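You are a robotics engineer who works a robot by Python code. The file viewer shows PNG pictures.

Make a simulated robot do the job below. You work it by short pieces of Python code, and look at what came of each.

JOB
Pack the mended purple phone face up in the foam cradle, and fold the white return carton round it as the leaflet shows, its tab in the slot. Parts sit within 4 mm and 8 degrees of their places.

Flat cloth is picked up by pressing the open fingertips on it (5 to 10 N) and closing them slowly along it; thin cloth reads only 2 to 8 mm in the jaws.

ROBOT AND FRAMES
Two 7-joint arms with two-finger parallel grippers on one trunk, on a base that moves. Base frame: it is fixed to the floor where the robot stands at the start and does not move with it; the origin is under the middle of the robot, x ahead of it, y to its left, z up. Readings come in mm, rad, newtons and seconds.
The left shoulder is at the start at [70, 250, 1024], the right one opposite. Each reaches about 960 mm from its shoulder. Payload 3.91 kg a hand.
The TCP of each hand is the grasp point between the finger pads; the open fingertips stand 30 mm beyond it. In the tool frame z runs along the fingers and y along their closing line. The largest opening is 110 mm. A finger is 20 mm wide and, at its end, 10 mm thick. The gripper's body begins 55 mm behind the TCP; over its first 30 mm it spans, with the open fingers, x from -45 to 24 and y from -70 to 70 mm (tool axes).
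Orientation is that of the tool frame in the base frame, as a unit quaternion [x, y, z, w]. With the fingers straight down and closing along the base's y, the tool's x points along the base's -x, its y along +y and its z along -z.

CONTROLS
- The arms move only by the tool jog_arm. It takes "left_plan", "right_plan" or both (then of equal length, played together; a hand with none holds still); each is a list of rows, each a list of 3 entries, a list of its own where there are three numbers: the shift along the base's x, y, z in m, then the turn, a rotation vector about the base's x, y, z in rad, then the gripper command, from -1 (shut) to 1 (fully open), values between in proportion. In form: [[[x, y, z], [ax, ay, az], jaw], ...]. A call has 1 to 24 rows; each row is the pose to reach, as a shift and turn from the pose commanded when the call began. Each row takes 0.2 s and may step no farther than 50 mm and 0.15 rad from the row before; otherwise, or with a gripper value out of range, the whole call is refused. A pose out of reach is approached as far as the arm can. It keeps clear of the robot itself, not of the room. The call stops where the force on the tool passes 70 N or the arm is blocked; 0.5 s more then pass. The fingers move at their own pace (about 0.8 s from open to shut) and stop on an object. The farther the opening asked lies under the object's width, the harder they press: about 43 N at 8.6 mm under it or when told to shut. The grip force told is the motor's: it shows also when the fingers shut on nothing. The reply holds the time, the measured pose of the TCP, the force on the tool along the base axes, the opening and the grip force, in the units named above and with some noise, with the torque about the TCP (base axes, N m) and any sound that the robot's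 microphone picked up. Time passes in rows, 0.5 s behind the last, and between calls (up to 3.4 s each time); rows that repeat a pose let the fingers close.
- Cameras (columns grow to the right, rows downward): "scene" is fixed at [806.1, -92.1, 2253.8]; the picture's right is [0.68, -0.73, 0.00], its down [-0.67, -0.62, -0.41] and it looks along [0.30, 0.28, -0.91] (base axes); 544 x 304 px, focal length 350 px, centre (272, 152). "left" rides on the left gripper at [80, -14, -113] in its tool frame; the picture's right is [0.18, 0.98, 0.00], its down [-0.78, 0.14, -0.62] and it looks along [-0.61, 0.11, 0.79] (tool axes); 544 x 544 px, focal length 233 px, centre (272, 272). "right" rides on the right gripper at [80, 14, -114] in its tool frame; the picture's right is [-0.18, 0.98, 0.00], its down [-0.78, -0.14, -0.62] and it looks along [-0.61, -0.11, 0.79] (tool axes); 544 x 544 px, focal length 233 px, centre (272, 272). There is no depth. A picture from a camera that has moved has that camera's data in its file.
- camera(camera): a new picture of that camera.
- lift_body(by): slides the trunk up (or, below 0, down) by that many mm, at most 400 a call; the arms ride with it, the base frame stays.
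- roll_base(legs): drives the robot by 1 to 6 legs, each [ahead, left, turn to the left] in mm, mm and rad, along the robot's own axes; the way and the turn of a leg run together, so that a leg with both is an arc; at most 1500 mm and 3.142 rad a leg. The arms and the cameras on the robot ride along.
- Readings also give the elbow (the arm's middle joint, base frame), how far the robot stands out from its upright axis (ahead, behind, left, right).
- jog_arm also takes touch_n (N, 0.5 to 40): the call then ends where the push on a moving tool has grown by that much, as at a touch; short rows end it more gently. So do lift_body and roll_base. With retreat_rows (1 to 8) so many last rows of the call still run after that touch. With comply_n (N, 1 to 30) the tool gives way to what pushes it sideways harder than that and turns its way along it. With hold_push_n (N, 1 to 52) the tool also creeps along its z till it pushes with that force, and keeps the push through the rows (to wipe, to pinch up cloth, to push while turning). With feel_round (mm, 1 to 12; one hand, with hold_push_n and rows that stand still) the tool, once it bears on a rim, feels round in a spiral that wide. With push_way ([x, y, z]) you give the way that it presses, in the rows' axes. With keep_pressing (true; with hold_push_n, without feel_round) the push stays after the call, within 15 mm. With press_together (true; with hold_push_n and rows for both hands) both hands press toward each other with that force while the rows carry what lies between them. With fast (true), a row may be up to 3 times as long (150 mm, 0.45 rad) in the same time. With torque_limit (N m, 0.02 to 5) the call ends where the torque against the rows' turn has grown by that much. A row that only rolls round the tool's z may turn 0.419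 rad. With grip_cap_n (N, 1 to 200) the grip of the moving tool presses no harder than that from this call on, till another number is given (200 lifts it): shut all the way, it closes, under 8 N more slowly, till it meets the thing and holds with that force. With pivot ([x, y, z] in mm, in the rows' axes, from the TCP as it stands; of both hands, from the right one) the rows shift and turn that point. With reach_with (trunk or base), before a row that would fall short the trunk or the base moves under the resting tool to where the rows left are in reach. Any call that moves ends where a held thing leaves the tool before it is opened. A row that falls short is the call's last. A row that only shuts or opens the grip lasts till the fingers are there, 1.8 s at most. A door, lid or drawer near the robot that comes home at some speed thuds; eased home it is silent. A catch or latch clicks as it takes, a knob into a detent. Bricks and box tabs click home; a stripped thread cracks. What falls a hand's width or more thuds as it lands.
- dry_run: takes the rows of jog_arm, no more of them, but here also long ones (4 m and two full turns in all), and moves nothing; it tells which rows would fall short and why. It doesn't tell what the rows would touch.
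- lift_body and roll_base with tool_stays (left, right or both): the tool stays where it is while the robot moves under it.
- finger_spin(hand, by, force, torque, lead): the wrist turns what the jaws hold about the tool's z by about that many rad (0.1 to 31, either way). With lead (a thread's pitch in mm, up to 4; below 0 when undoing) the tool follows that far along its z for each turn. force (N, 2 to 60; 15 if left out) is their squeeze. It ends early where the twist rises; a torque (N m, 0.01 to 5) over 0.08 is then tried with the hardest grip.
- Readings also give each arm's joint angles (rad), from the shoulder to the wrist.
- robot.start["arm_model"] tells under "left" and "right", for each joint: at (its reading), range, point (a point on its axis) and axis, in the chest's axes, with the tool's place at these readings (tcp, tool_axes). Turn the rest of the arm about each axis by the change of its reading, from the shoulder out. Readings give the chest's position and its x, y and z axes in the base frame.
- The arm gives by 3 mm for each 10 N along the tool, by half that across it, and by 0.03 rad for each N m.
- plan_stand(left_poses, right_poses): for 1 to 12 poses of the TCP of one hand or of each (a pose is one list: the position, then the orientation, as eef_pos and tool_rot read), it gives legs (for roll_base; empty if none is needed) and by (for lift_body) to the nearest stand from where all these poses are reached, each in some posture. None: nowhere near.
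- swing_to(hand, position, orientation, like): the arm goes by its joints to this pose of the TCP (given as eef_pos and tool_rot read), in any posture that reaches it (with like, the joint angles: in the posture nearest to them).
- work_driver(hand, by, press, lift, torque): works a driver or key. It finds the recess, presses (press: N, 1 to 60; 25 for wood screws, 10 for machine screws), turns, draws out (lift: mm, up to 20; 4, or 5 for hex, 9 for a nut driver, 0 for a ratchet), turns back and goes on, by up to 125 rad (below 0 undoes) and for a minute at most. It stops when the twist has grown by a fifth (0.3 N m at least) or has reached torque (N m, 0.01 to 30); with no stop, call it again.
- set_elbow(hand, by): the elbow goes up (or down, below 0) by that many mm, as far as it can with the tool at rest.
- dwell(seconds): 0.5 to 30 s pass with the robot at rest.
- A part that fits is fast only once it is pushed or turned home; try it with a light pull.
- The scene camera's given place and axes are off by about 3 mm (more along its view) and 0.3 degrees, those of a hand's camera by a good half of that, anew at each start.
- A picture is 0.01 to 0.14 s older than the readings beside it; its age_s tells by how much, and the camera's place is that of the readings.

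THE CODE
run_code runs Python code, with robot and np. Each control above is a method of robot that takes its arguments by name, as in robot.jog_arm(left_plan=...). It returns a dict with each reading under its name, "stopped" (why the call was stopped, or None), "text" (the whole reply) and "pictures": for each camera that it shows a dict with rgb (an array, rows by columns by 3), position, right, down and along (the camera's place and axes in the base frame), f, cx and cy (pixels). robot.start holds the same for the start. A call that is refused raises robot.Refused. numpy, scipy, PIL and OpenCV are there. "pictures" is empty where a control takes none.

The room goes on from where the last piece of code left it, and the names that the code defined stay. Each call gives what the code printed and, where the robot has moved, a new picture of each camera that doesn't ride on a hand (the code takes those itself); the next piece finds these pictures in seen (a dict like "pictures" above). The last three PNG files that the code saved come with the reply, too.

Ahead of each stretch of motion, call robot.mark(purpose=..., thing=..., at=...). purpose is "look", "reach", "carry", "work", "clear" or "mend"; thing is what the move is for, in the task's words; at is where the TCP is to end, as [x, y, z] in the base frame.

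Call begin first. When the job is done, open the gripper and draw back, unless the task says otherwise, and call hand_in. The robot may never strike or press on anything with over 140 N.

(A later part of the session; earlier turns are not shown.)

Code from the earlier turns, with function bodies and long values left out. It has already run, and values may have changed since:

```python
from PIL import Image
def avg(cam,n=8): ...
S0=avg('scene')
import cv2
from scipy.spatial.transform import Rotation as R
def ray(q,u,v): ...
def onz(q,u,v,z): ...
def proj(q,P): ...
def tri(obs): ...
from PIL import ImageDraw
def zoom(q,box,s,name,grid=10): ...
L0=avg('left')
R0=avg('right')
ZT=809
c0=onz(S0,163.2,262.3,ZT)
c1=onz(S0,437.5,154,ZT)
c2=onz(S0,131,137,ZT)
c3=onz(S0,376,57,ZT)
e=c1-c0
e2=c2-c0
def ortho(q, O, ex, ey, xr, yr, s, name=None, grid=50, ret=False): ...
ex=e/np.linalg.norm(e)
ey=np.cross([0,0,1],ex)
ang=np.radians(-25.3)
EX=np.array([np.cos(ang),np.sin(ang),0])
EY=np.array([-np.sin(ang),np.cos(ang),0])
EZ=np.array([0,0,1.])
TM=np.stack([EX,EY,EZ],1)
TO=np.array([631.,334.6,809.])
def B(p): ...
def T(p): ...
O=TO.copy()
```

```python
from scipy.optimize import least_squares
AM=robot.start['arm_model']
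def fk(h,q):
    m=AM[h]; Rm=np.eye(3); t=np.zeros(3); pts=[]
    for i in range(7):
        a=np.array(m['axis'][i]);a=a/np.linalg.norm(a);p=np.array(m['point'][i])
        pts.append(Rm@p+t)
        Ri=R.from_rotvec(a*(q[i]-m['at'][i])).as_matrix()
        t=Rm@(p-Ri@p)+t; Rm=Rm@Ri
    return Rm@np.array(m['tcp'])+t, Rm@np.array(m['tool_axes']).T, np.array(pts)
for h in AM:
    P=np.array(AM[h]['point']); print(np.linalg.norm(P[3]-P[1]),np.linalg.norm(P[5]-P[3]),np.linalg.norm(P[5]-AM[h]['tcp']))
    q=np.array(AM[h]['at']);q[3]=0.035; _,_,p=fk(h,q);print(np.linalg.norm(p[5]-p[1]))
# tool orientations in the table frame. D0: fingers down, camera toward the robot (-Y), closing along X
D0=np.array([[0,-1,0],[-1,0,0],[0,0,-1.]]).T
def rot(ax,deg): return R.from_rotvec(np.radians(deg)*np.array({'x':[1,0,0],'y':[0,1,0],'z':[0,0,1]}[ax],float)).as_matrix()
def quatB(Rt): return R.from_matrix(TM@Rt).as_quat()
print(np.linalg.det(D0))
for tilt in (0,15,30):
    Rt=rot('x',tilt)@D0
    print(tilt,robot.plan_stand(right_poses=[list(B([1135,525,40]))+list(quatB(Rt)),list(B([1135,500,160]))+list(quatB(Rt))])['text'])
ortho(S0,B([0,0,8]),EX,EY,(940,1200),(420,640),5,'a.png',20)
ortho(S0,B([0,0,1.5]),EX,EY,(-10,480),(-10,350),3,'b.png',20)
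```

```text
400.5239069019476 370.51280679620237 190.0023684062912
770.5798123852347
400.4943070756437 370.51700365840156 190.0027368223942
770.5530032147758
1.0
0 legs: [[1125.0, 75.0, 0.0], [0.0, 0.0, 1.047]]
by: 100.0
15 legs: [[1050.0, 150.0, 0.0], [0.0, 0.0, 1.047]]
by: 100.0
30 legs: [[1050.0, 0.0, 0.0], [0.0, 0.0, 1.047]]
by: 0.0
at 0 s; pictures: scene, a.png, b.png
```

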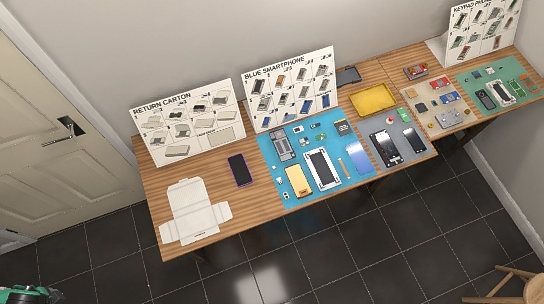

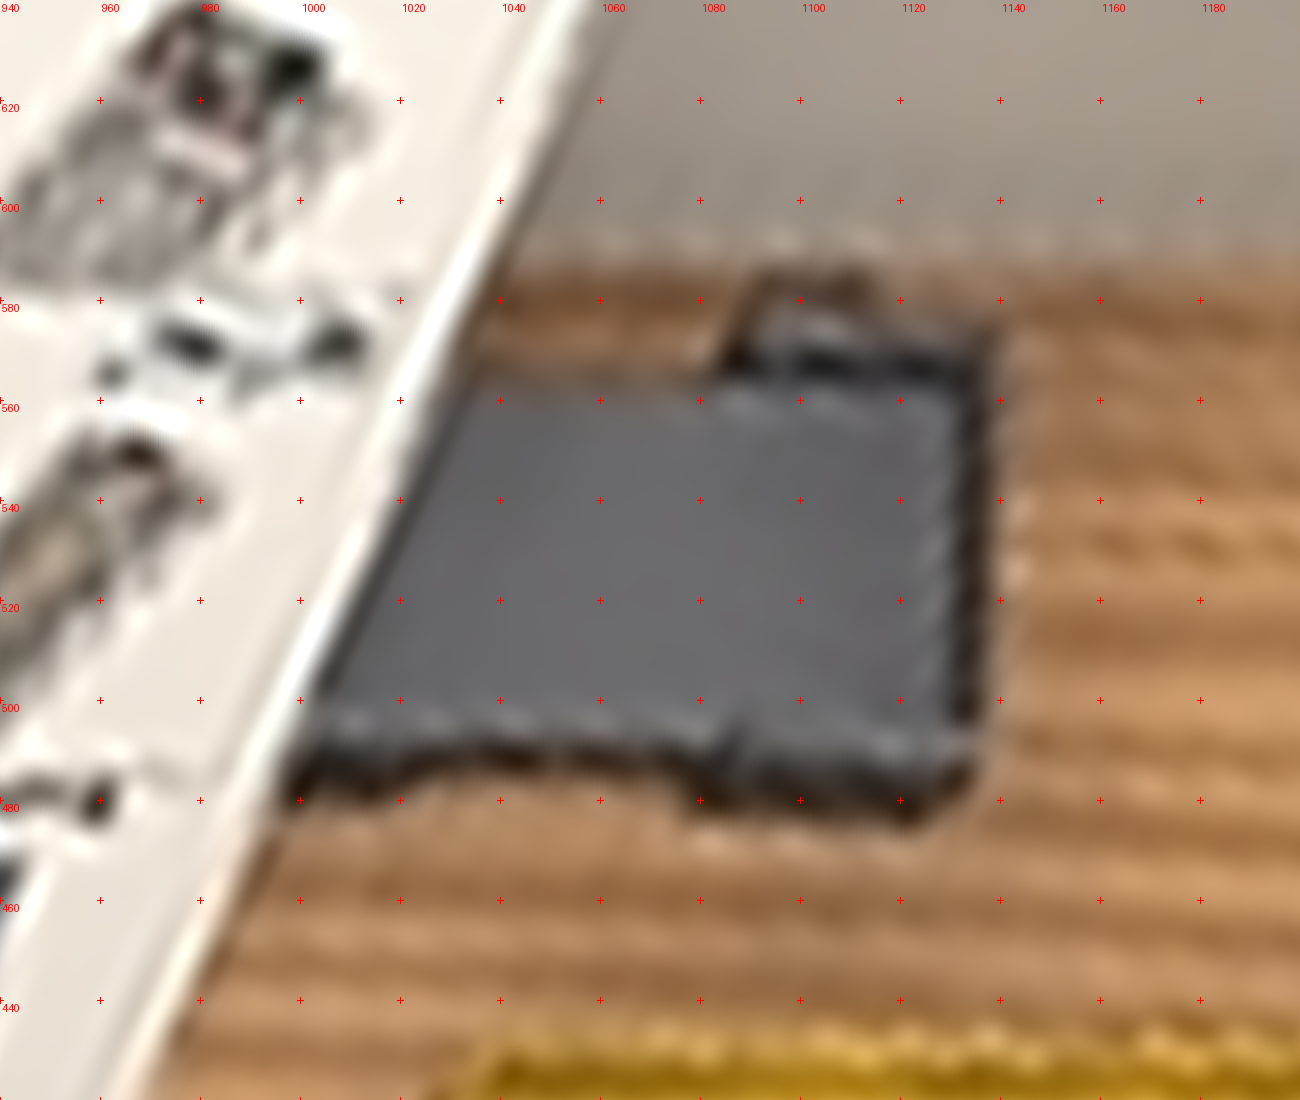

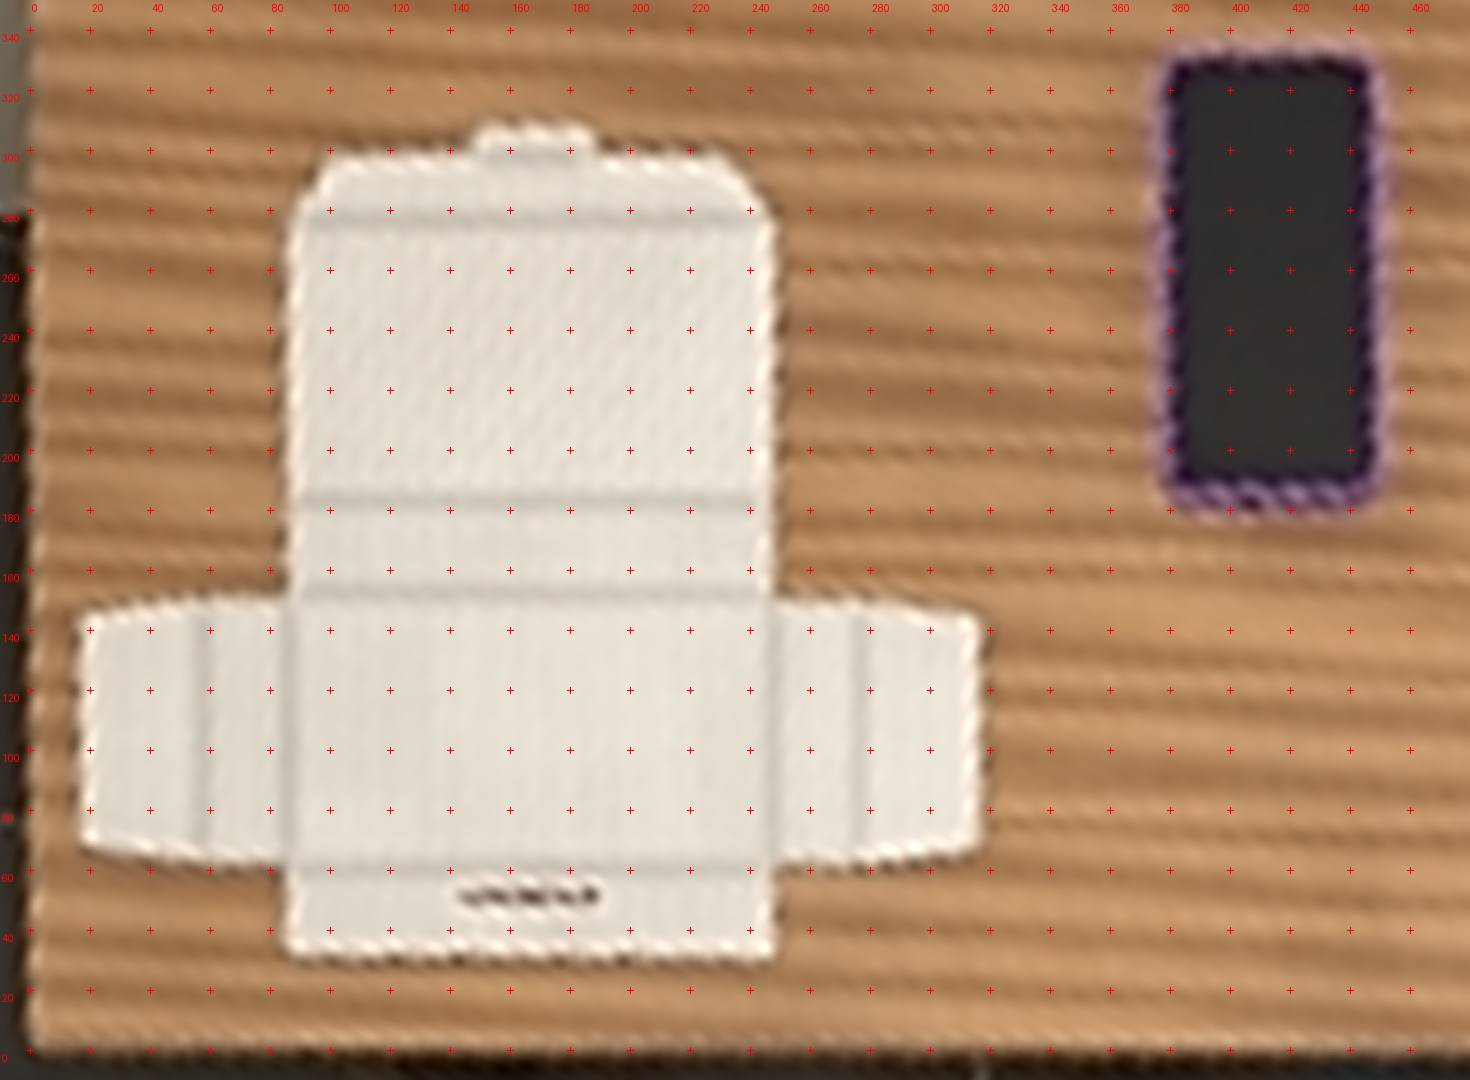

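```python
ST=robot.start
def base_pose(st=None):
    x,y,h=(st or ST)['robot x, y, heading']; p=T([x,y,0]); return p[0],p[1],np.degrees(h-ang)
def leg_to(X,Y,H,frm=None):
    x,y,h=frm or base_pose(); th=np.radians(H-h)
    d=np.array([X-x,Y-y]); a=-(np.radians(h)+th/2)
    v=np.array([[np.cos(a),-np.sin(a)],[np.sin(a),np.cos(a)]])@d
    if abs(th)>1e-4: v*= (th/2)/np.sin(th/2)
    return [float(v[0]),float(v[1]),float(th)]
def pose(h,st=None):
    st=st or ST
    return T(st[h+'_eef_pos']),TM.T@R.from_quat(st[h+'_tool_rot']).as_matrix()
def show(r=None):
    r=r or ST
    print('t',r.get('time_s'),'stopped:',r['stopped'],'base',np.round(base_pose(r),1),'chest z',r['chest position'][2])
    for h in('left','right'):
        p,Rm=pose(h,r)
        print(h,'p',p.round(1),'x',Rm[:,0].round(3),'z',Rm[:,2].round(3),'F',(np.array(r[h+'_wrist_force'])@TM).round(1),'w',r[h+'_grip_width'],'g',r[h+'_gripper_force'],'q',np.round(r[h+'_joint angles'],2),'elb',T(r[h+'_elbow']).round())
    ex=[k for k in r if k not in robot.start and k not in('pictures',)]
    for k in ex: print(k,':',r[k])
lg=leg_to(400,-380,90);print(lg)
robot.mark(purpose='reach',thing='foam cradle',at=list(B([1050,524,32])))
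ST=robot.roll_base(legs=[lg]);show();print(ST['text'][-300:])
L1=avg('left');R1=avg('right')
def up(q,name,s=2.5): Image.fromarray(q['rgb']).rotate(180).resize((int(544*s),int(544*s)),Image.BICUBIC).save(name)
up(L1,'a.png');up(R1,'b.png')
```

```text
[635.1559924476063, -631.3524035007467, 1.1242280260403312]
t 5.0 stopped: None base [ 396.6 -400.    89.7] chest z 1024.3
left p [ 16.  -25.7 268. ] x [-0.003 -1.     0.002] z [ 0.003 -0.002 -1.   ] F [-0.3  0.1 -0.6] w 110.0 g 0.0 q [ 2.28  1.32 -1.6   2.13  2.11 -2.01  0.94] elb [-239. -237.  291.]
right p [435.5 -57.4 264.2] x [-0.003 -1.     0.001] z [ 0.002 -0.001 -1.   ] F [ 0.3 -0.5  0. ] w 110.0 g 0.0 q [ 1.74  0.31 -0.99  2.1  -1.08  2.01 -1.19] elb [750.  48. 291.]
cut short : leg 1
1329.8, 57.0, 1100.1]
trunk travel left (down, up): [-459.0, 481.0]
robot x, y, heading: [818.6, -196.5, 1.124]
stands out: [531.0, 290.0, 707.0, 431.0]
chest position: [814.3, -194.4, 1024.3]
chest axes: [[0.4306, 0.9025, -0.0032], [-0.9025, 0.4306, -0.0012], [0.0003, 0.0034, 1.0]]
cut short: leg 1
at 5 s; pictures: scene, a.png, b.png
```

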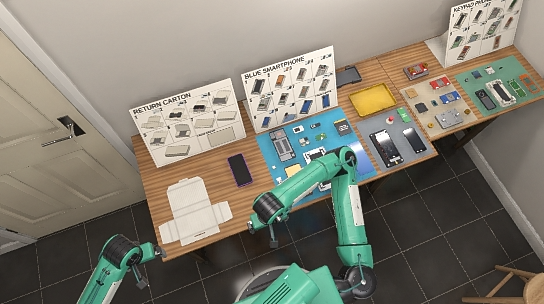

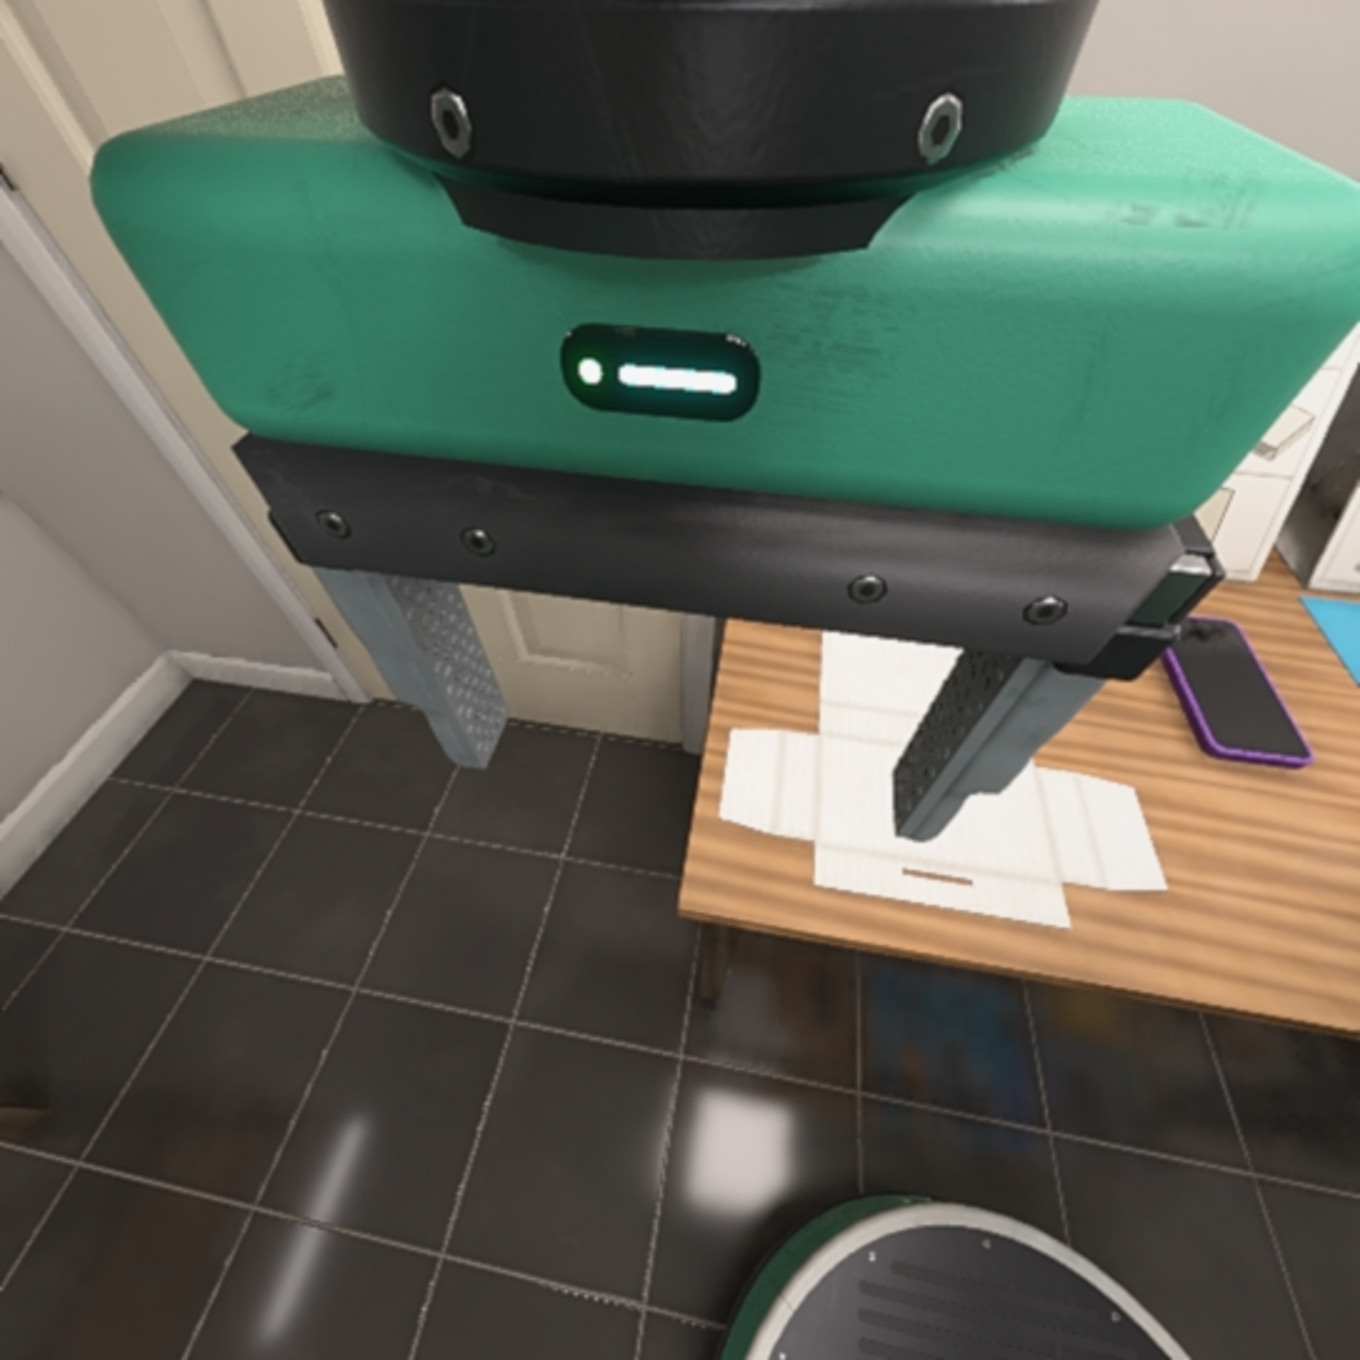

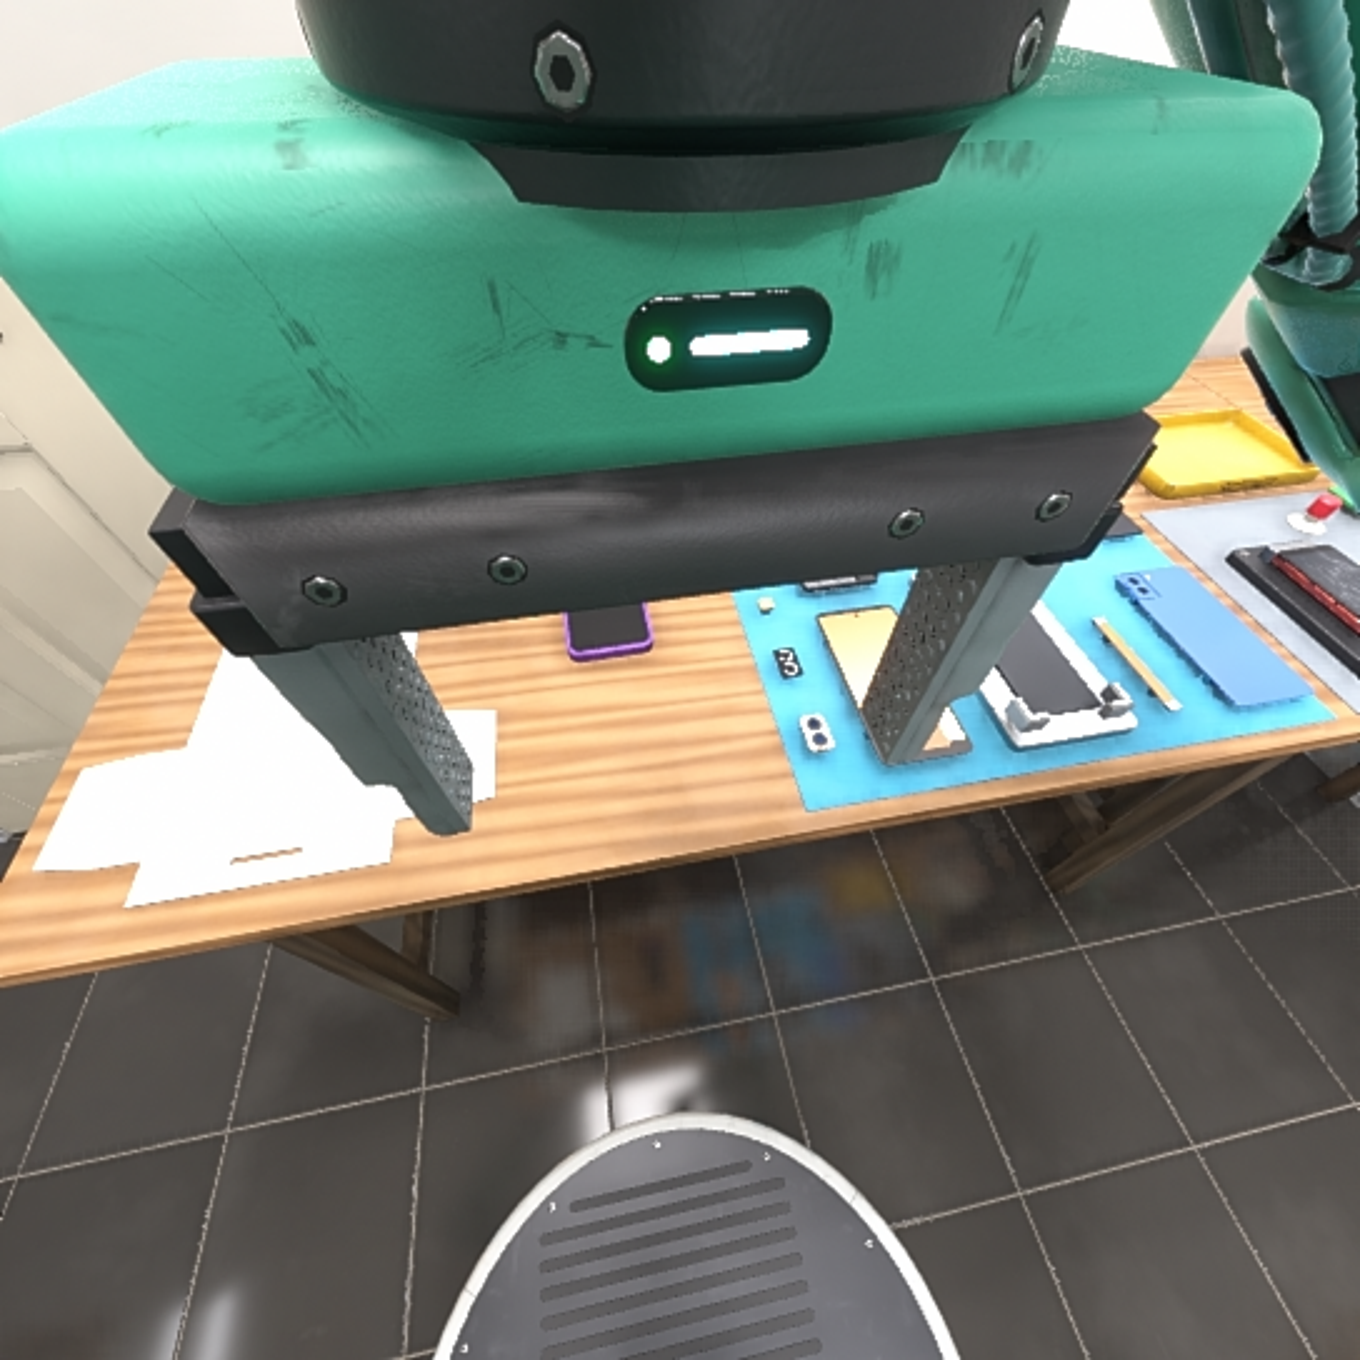

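```python
def U(x,y,s=2.5): return 544-x/s,544-y/s
for nm,l,r in [('front L',(815,885),(124,907)),('front R',(1070,927),(391,862)),('Lflap near',(720,818),(33,870)),('Lflap far',(731,729),(82,770)),('Rflap far',(1134,787),(497,711)),('Rflap near',(1167,889),(496,796)),('slotL',(903,871),(230,862)),('slotR',(973,883),(303,849))]:
    P,e=tri([(L1,*U(*l)),(R1,*U(*r))]);print(nm,T(P).round(1),np.round(e,1))
ortho(L1,B([0,0,1]),EX,EY,(-10,480),(-10,350),3,'a.png',20)
ortho(R1,B([0,0,1]),EX,EY,(-10,480),(-10,350),3,'b.png',20)
zoom(avg('scene'),(60,130,400,304),4.5,'c.png',20)
```

```text
front L [95.7 35.9  0.1] [1.3 1.3]
front R [255.9  38.4  -3.9] [0.7 0.7]
Lflap near [28.5 71.7  0.3] [1.7 1.7]
Lflap far [ 27.  147.5  -0.5] [1.8 1.8]
Rflap far [324.6 150.3  -3.6] [1. 1.]
Rflap near [324.4  75.   -4.2] [0.9 0.9]
slotL [152.9  55.3  -0.2] [1.1 1.1]
slotR [198.  56.  -1.] [1.5 1.5]
at 5 s; pictures: a.png, b.png, c.png
```

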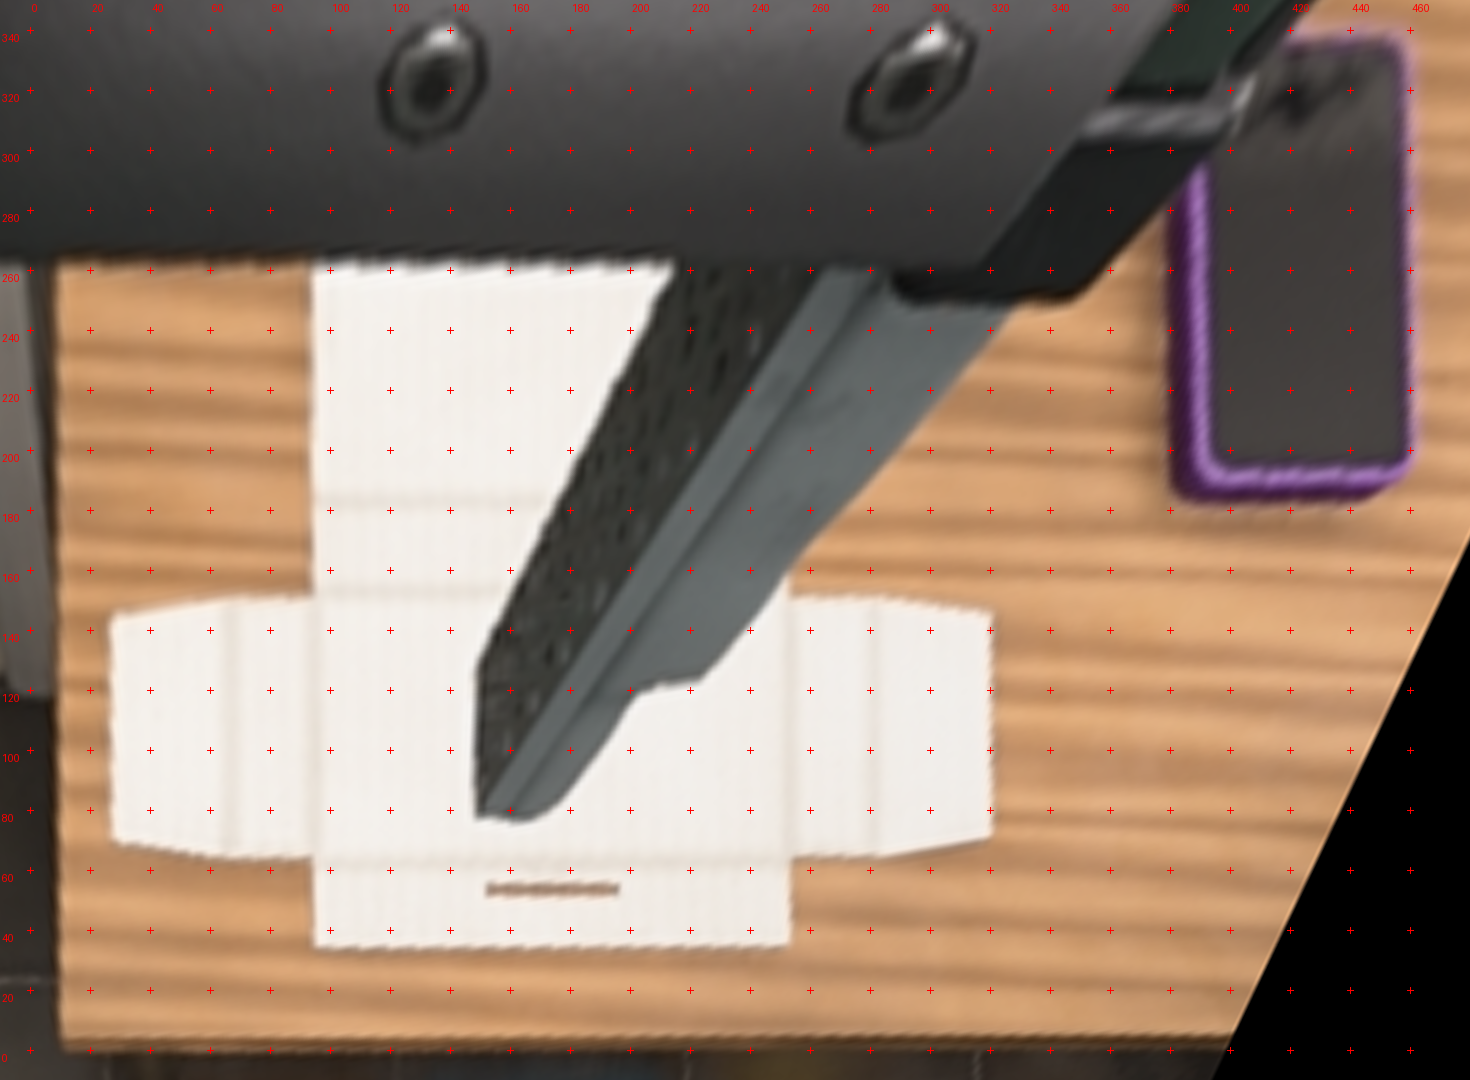

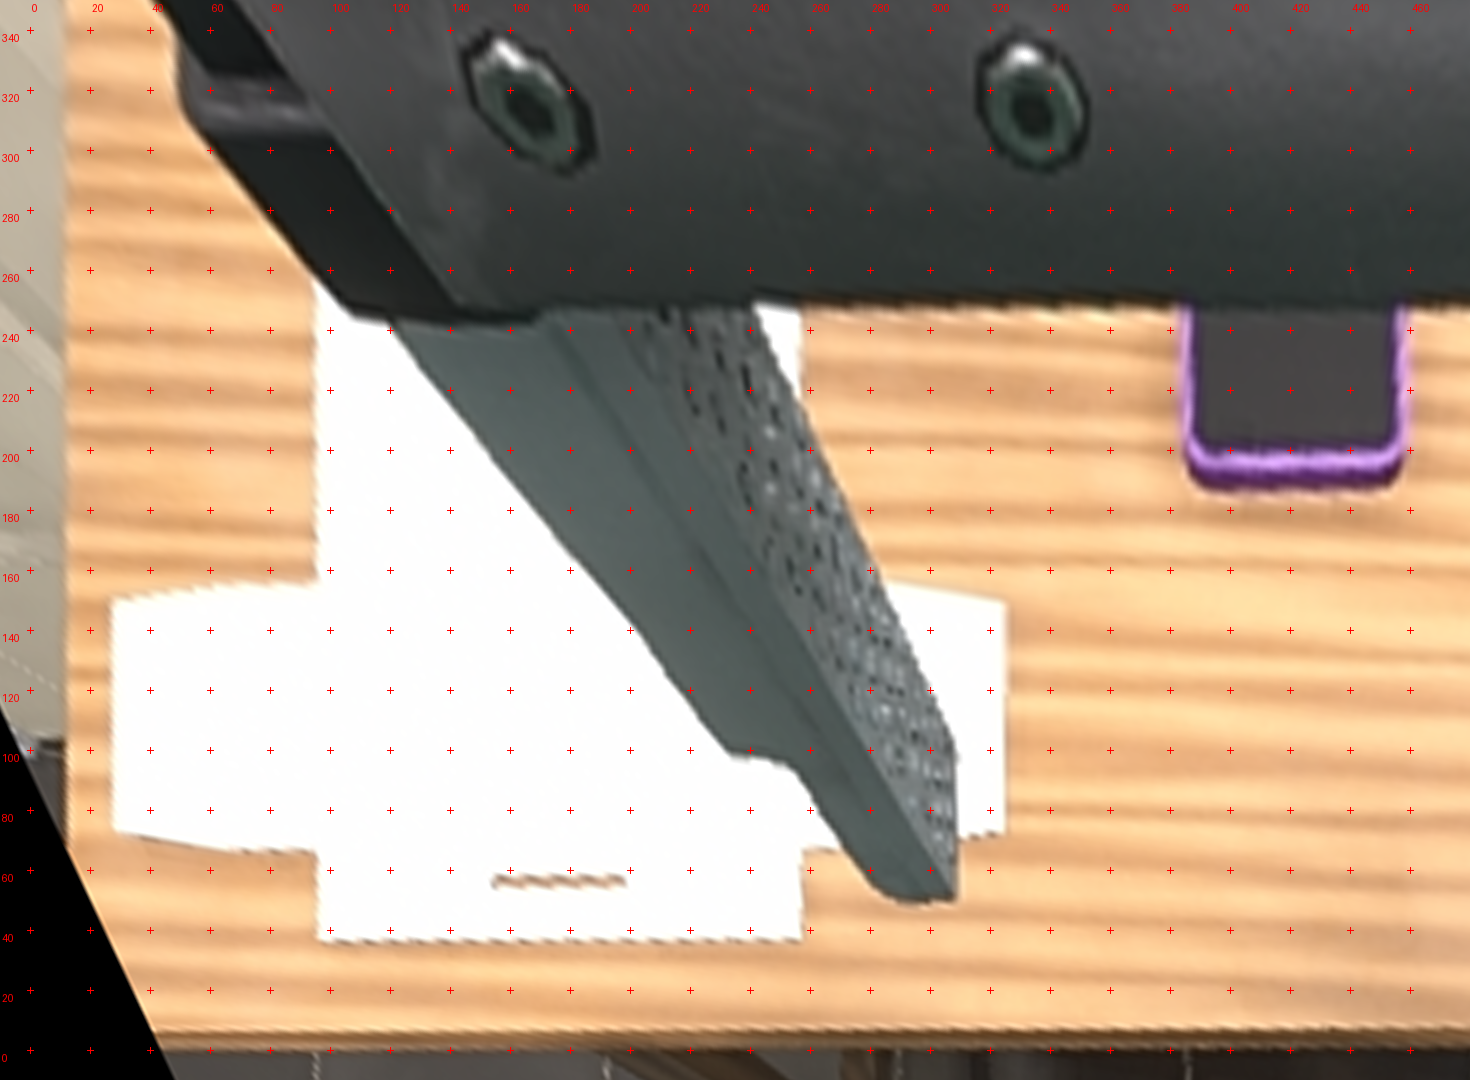

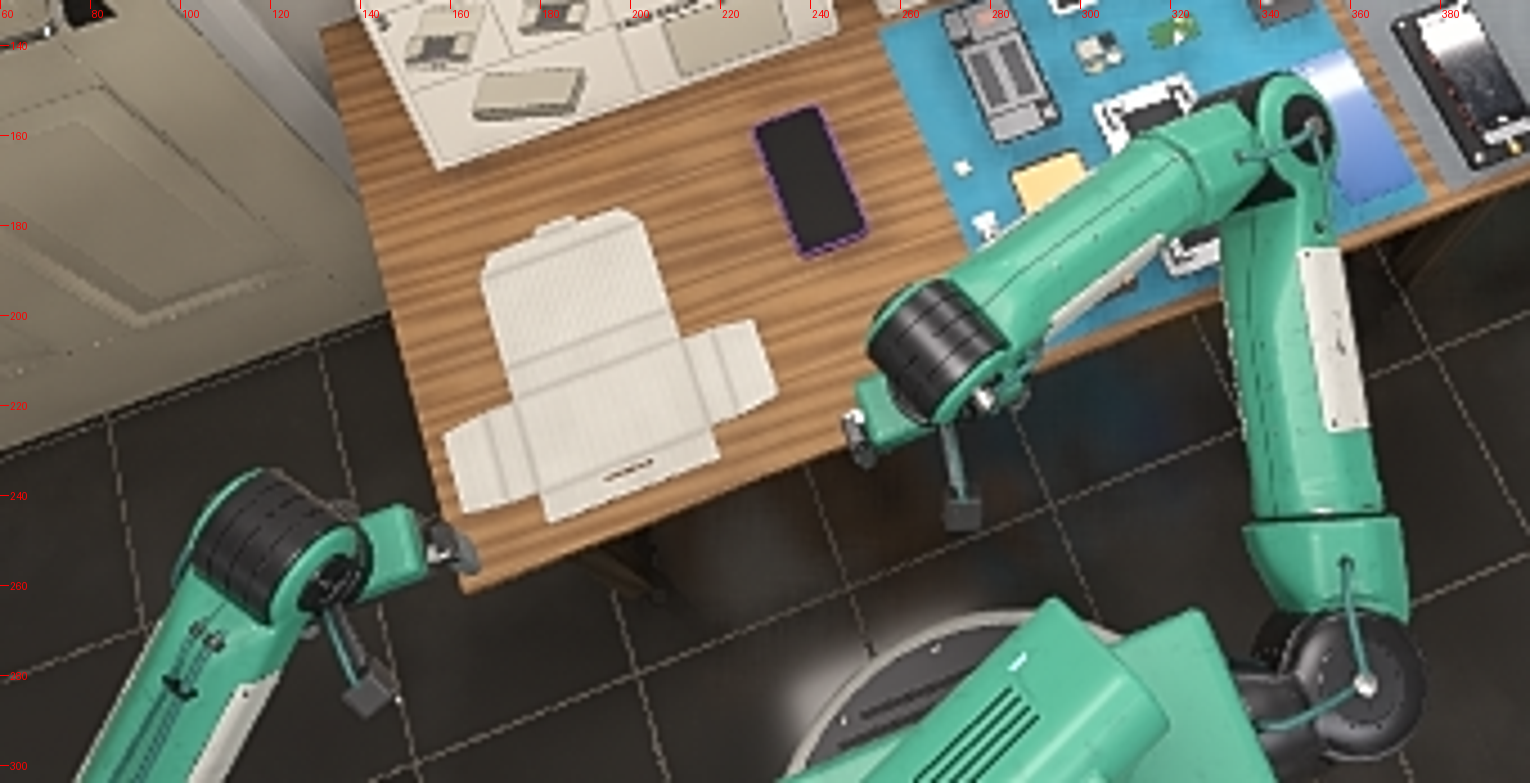

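```python
ST=robot.lift_body(by=170);show()
ST=robot.roll_base(legs=[leg_to(860,-245,90)]);show()
L2=avg('left');R2=avg('right')
up(L2,'a.png');up(R2,'b.png')
```

```text
t 7.8 stopped: None base [ 396.6 -400.    89.7] chest z 1193.0
left p [ 15.5 -26.3 437.5] x [-0.003 -1.     0.004] z [ 0.002 -0.004 -1.   ] F [0.  0.4 0.3] w 110.0 g 0.1 q [ 2.29  1.32 -1.61  2.13  2.11 -2.01  0.94] elb [-240. -239.  464.]
right p [433.5 -58.2 433.9] x [-0.003 -1.     0.001] z [ 0.002 -0.001 -1.   ] F [1.5 0.4 0.6] w 110.0 g 0.2 q [ 1.74  0.31 -0.99  2.1  -1.07  2.01 -1.19] elb [750.  43. 458.]
t 10.8 stopped: None base [ 849.5 -253.7   89.5] chest z 1193.3
left p [474.  123.2 438.2] x [-0.005 -1.     0.002] z [ 0.003 -0.002 -1.   ] F [-0.1 -0.7  0.5] w 110.0 g 0.0 q [ 2.29  1.32 -1.61  2.13  2.11 -2.01  0.93] elb [219. -88. 464.]
right p [894.5  90.6 433.9] x [-0.005 -1.     0.002] z [ 0.003 -0.002 -1.   ] F [-0.2  0.8 -0.3] w 110.0 g 0.0 q [ 1.74  0.31 -0.99  2.1  -1.07  2.01 -1.19] elb [1212.  193.  461.]
at 11 s; pictures: scene, a.png, b.png
```

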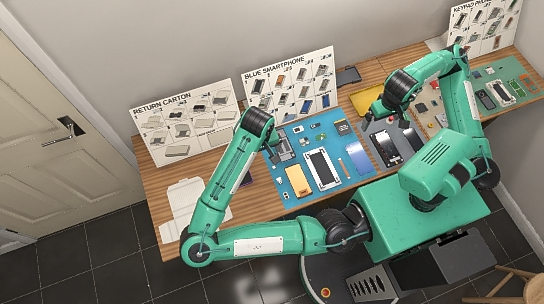

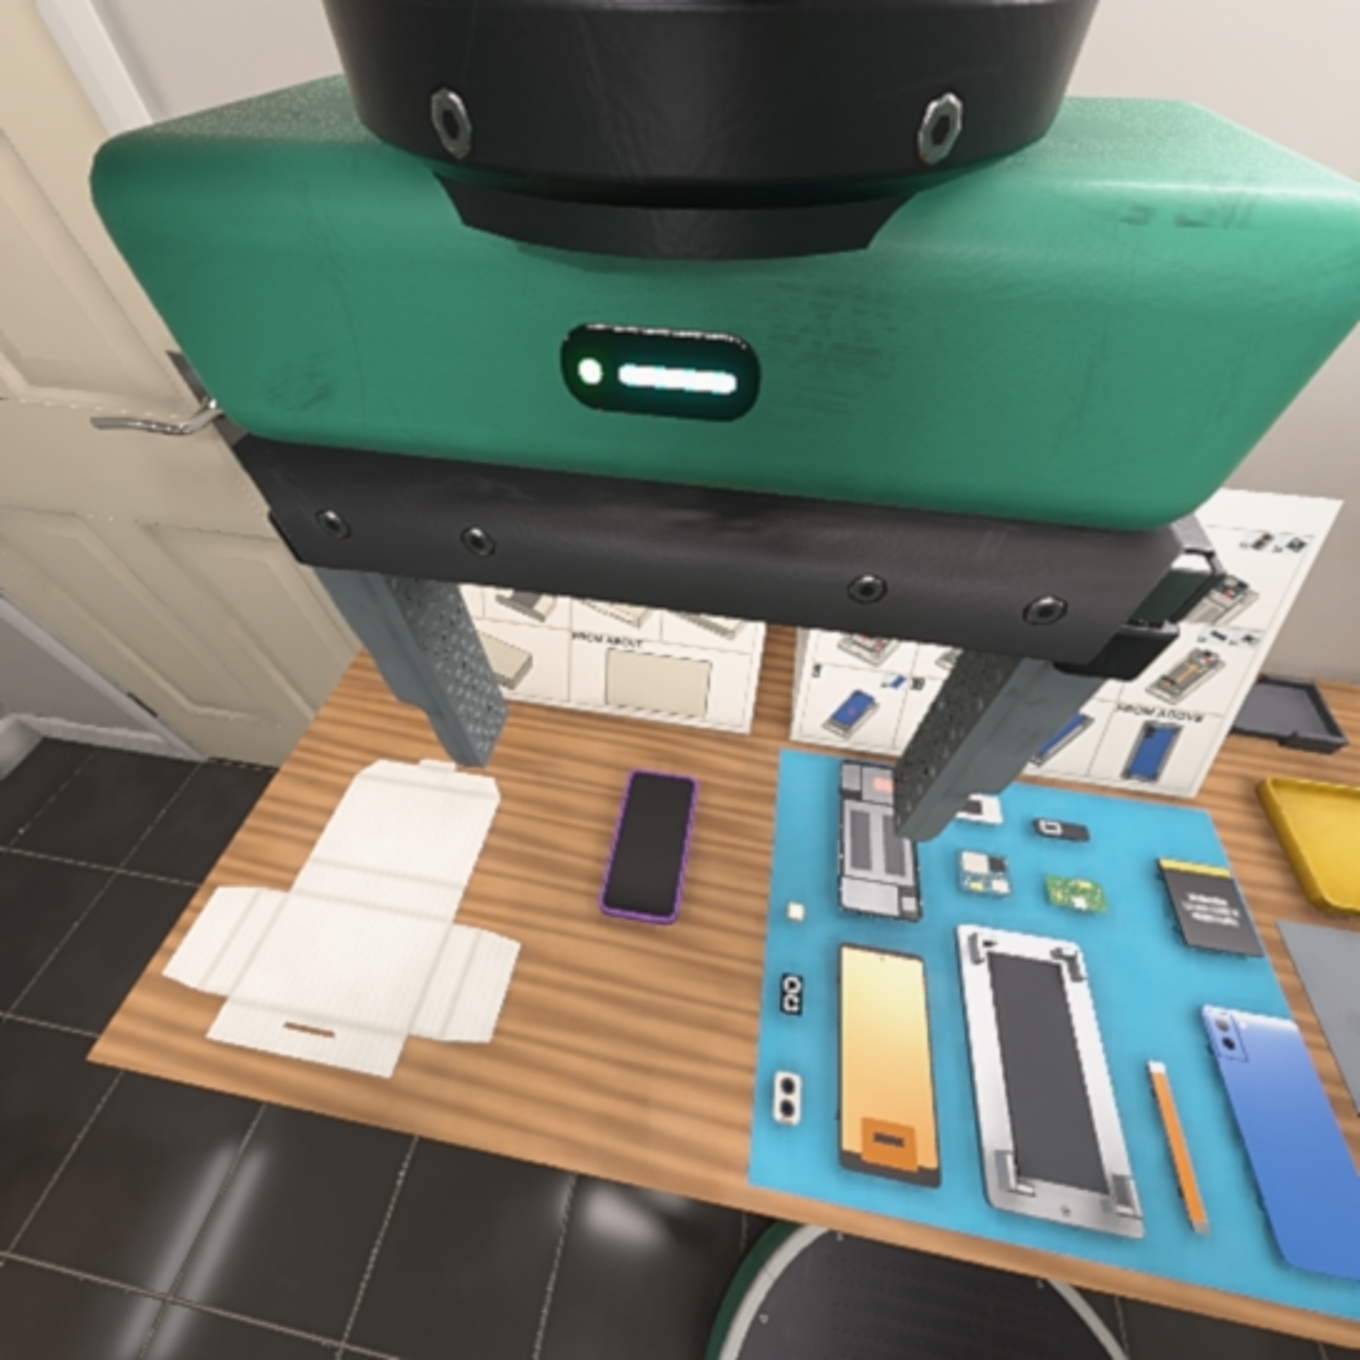

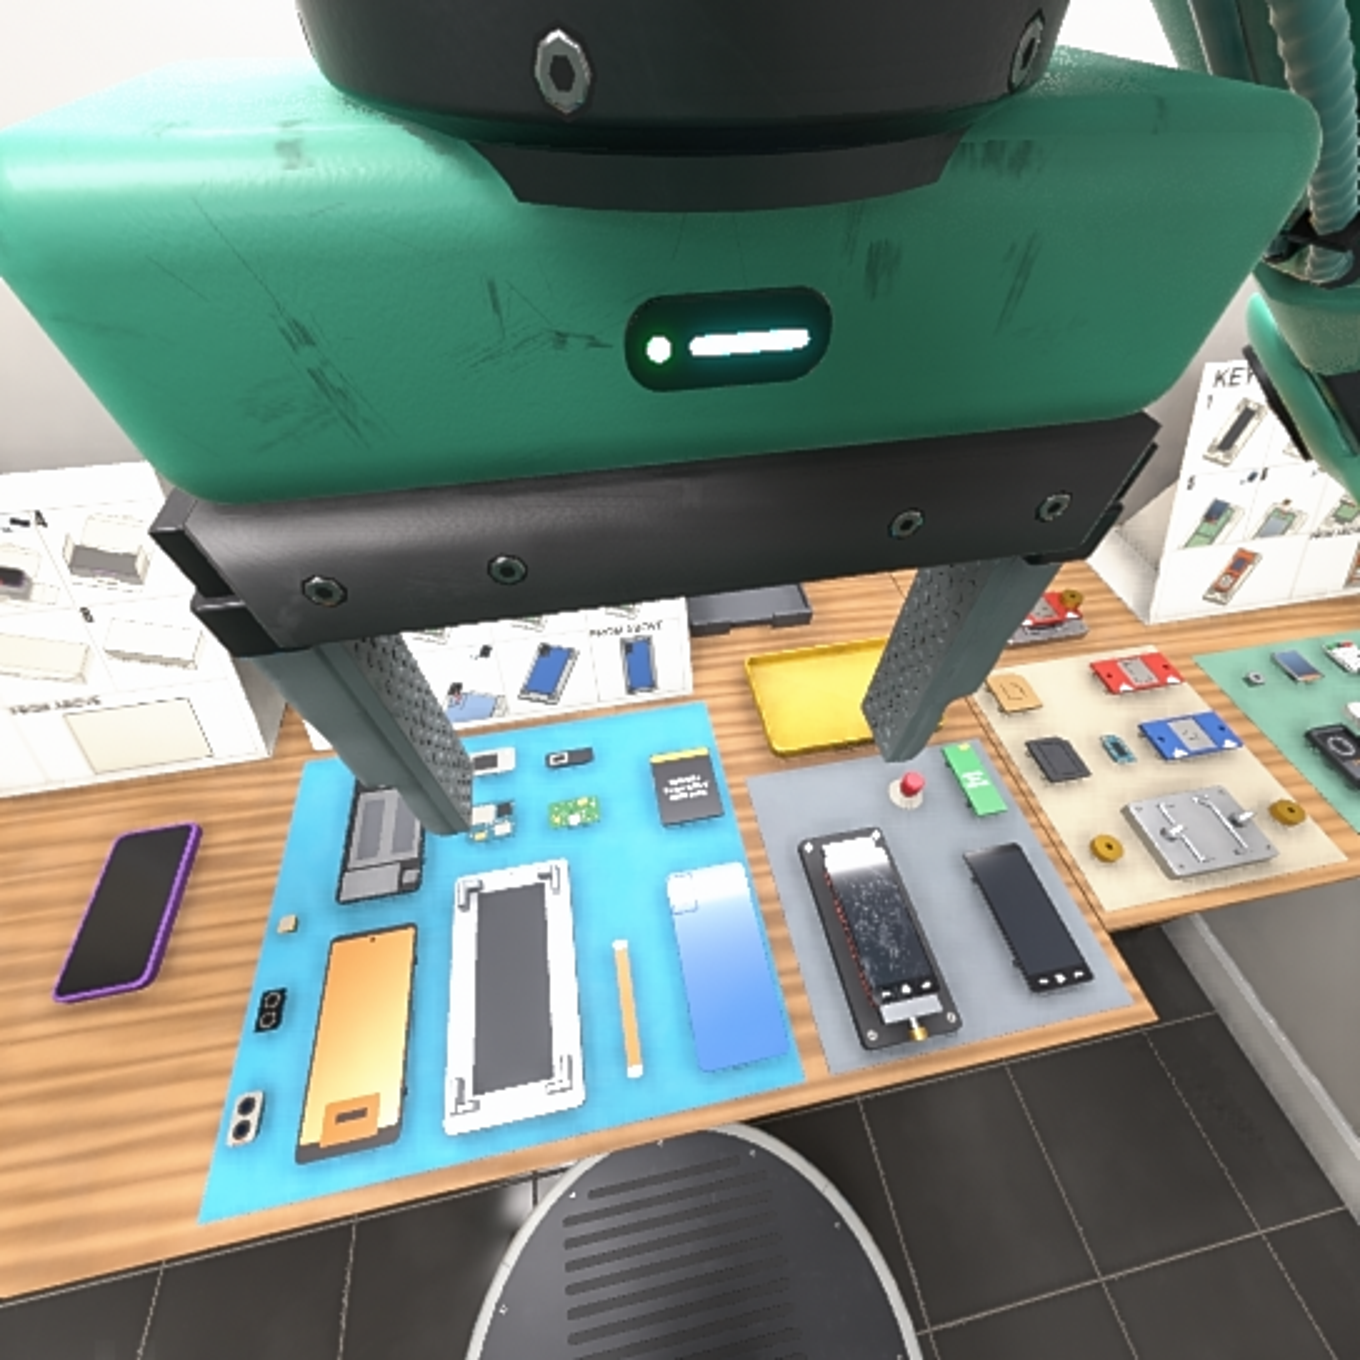

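```python
from scipy.spatial.transform import Slerp
JAW={'left':1.0,'right':1.0}
def jw(w): return float(np.clip(w/55.-1,-1,1))
def path(start,wps,step=40,astep=0.13):
    # wps: (p,R,width or None[,n]) -> list of (p,R,width)
    out=[];p0,R0_=start
    for w in wps:
        p1=np.array(w[0],float) if w[0] is not None else p0; R1_=w[1] if w[1] is not None else R0_
        rv=R.from_matrix(R1_@R0_.T).as_rotvec()
        n=max(1,int(np.ceil(max(np.linalg.norm(p1-p0)/step,np.linalg.norm(rv)/astep))))
        if len(w)>3: n=max(n,w[3])
        for i in range(1,n+1):
            out.append((p0+(p1-p0)*i/n,R.from_rotvec(rv*i/n).as_matrix()@R0_,w[2]))
        p0,R0_=p1,R1_
    return out
CMD={}
def sync(*hs):
    for h in hs or('left','right'): CMD[h]=pose(h)
def rows(h,pl,start=None):
    p0,R0_=start or CMD[h]; o=[]; j=JAW[h]
    for p,Rm,w in pl:
        if w is not None: j=jw(w)
        o.append([list(map(float,TM@(p-p0)/1000)),list(map(float,TM@R.from_matrix(Rm@R0_.T).as_rotvec())),j])
    return o
LOG=[]
def play(left=None,right=None,dry=False,quiet=False,**kw):
    global ST
    pls={h:list(p) for h,p in(('left',left),('right',right)) if p}
    n=max(len(p) for p in pls.values())
    for h in pls: pls[h]+= [pls[h][-1]]*(n-len(pls[h]))
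    if dry:
        idx=np.unique(np.linspace(0,n-1,min(n,24)).round().astype(int))
        r=robot.dry_run(**{h+'_plan':rows(h,[pls[h][i] for i in idx]) for h in pls}); print(r['text']); return r
    for k in range(0,n,24):
        a={h+'_plan':rows(h,pls[h][k:k+24]) for h in pls}
        ST=robot.jog_arm(**a,**kw); LOG.append(ST)
        for h in pls:
            JAW[h]=a[h+'_plan'][-1][2]; CMD[h]=pls[h][k:k+24][-1][:2]
        if ST['stopped'] or 'hold_push_n' in kw or 'comply_n' in kw:
            sync(*pls)
            if ST['stopped']: break
    if not quiet: show()
    return ST
def go(left=None,right=None,step=40,astep=0.13,**kw):
    return play(left=path(CMD['left'],left,step,astep) if left else None,right=path(CMD['right'],right,step,astep) if right else None,**kw)
sync()
DR=rot('z',90)@D0; DL=rot('z',-90)@D0
print(DR)
go(right=[([1075,400,230],DR,100),([1062,515,130],DR,100),([1058,527,30],DR,100)],dry=True)
```

```text
[[ 1. -0.  0.]
 [-0. -1.  0.]
 [ 0.  0. -1.]]
right hand would fall short: row 9, 10, 11, 12, 13, 14, 15, 16, 17, 18, 19, 20 (row 9: joint 7 at its end (1 is at the shoulder); short by 10.0 mm and 0.035 rad; another posture of the arm reaches the last pose; with reach_with the robot looks for a place from which the rows are in reach)
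at 11 s; pictures: scene
```

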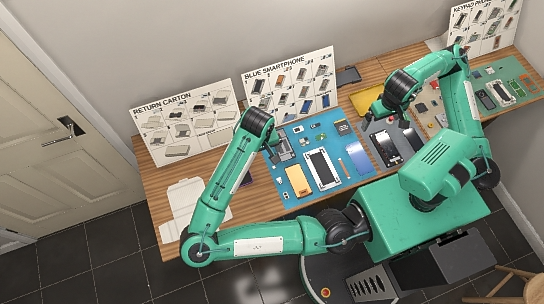

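```python
RC=rot('y',15)@DL
def tcp(tip,Rm,off=(0,0,30)): return np.array(tip,float)-Rm@np.array(off,float)
r=go(right=[([1085,420,220],RC,100),([1095,505,115],RC,100),(tcp([1060,527,3],RC),RC,100)],dry=True)
if 'fall short' not in r['text']:
    robot.mark(purpose='reach',thing='foam cradle',at=list(B([1068,527,32])))
    go(right=[([1085,420,220],RC,100),([1095,505,115],RC,100)])
    R3=avg('right');up(R3,'a.png')
    ortho(R3,B([0,0,8]),EX,EY,(940,1200),(420,660),5,'b.png',20)
```

```text
every row is in reach
t 15.2 stopped: None base [ 849.4 -253.7   89.5] chest z 1192.0
left p [476.2 123.5 439.5] x [-0.005 -1.     0.002] z [ 0.003 -0.002 -1.   ] F [ 1.5 -0.5  0.3] w 110.0 g 0.1 q [ 2.29  1.32 -1.6   2.13  2.11 -2.01  0.94] elb [220. -90. 463.]
right p [1095.9  507.3  117.9] x [-0.968  0.002  0.252] z [-0.252 -0.001 -0.968] F [-0.3 -0.   0.1] w 100.3 g 0.0 q [ 1.41  0.53 -1.47  1.   -1.46  1.4  -1.14] elb [1292.  165.  327.]
right joints allow a turn about the tool's z of : [4.189, -1.745]
at 15 s; pictures: scene, a.png, b.png
```

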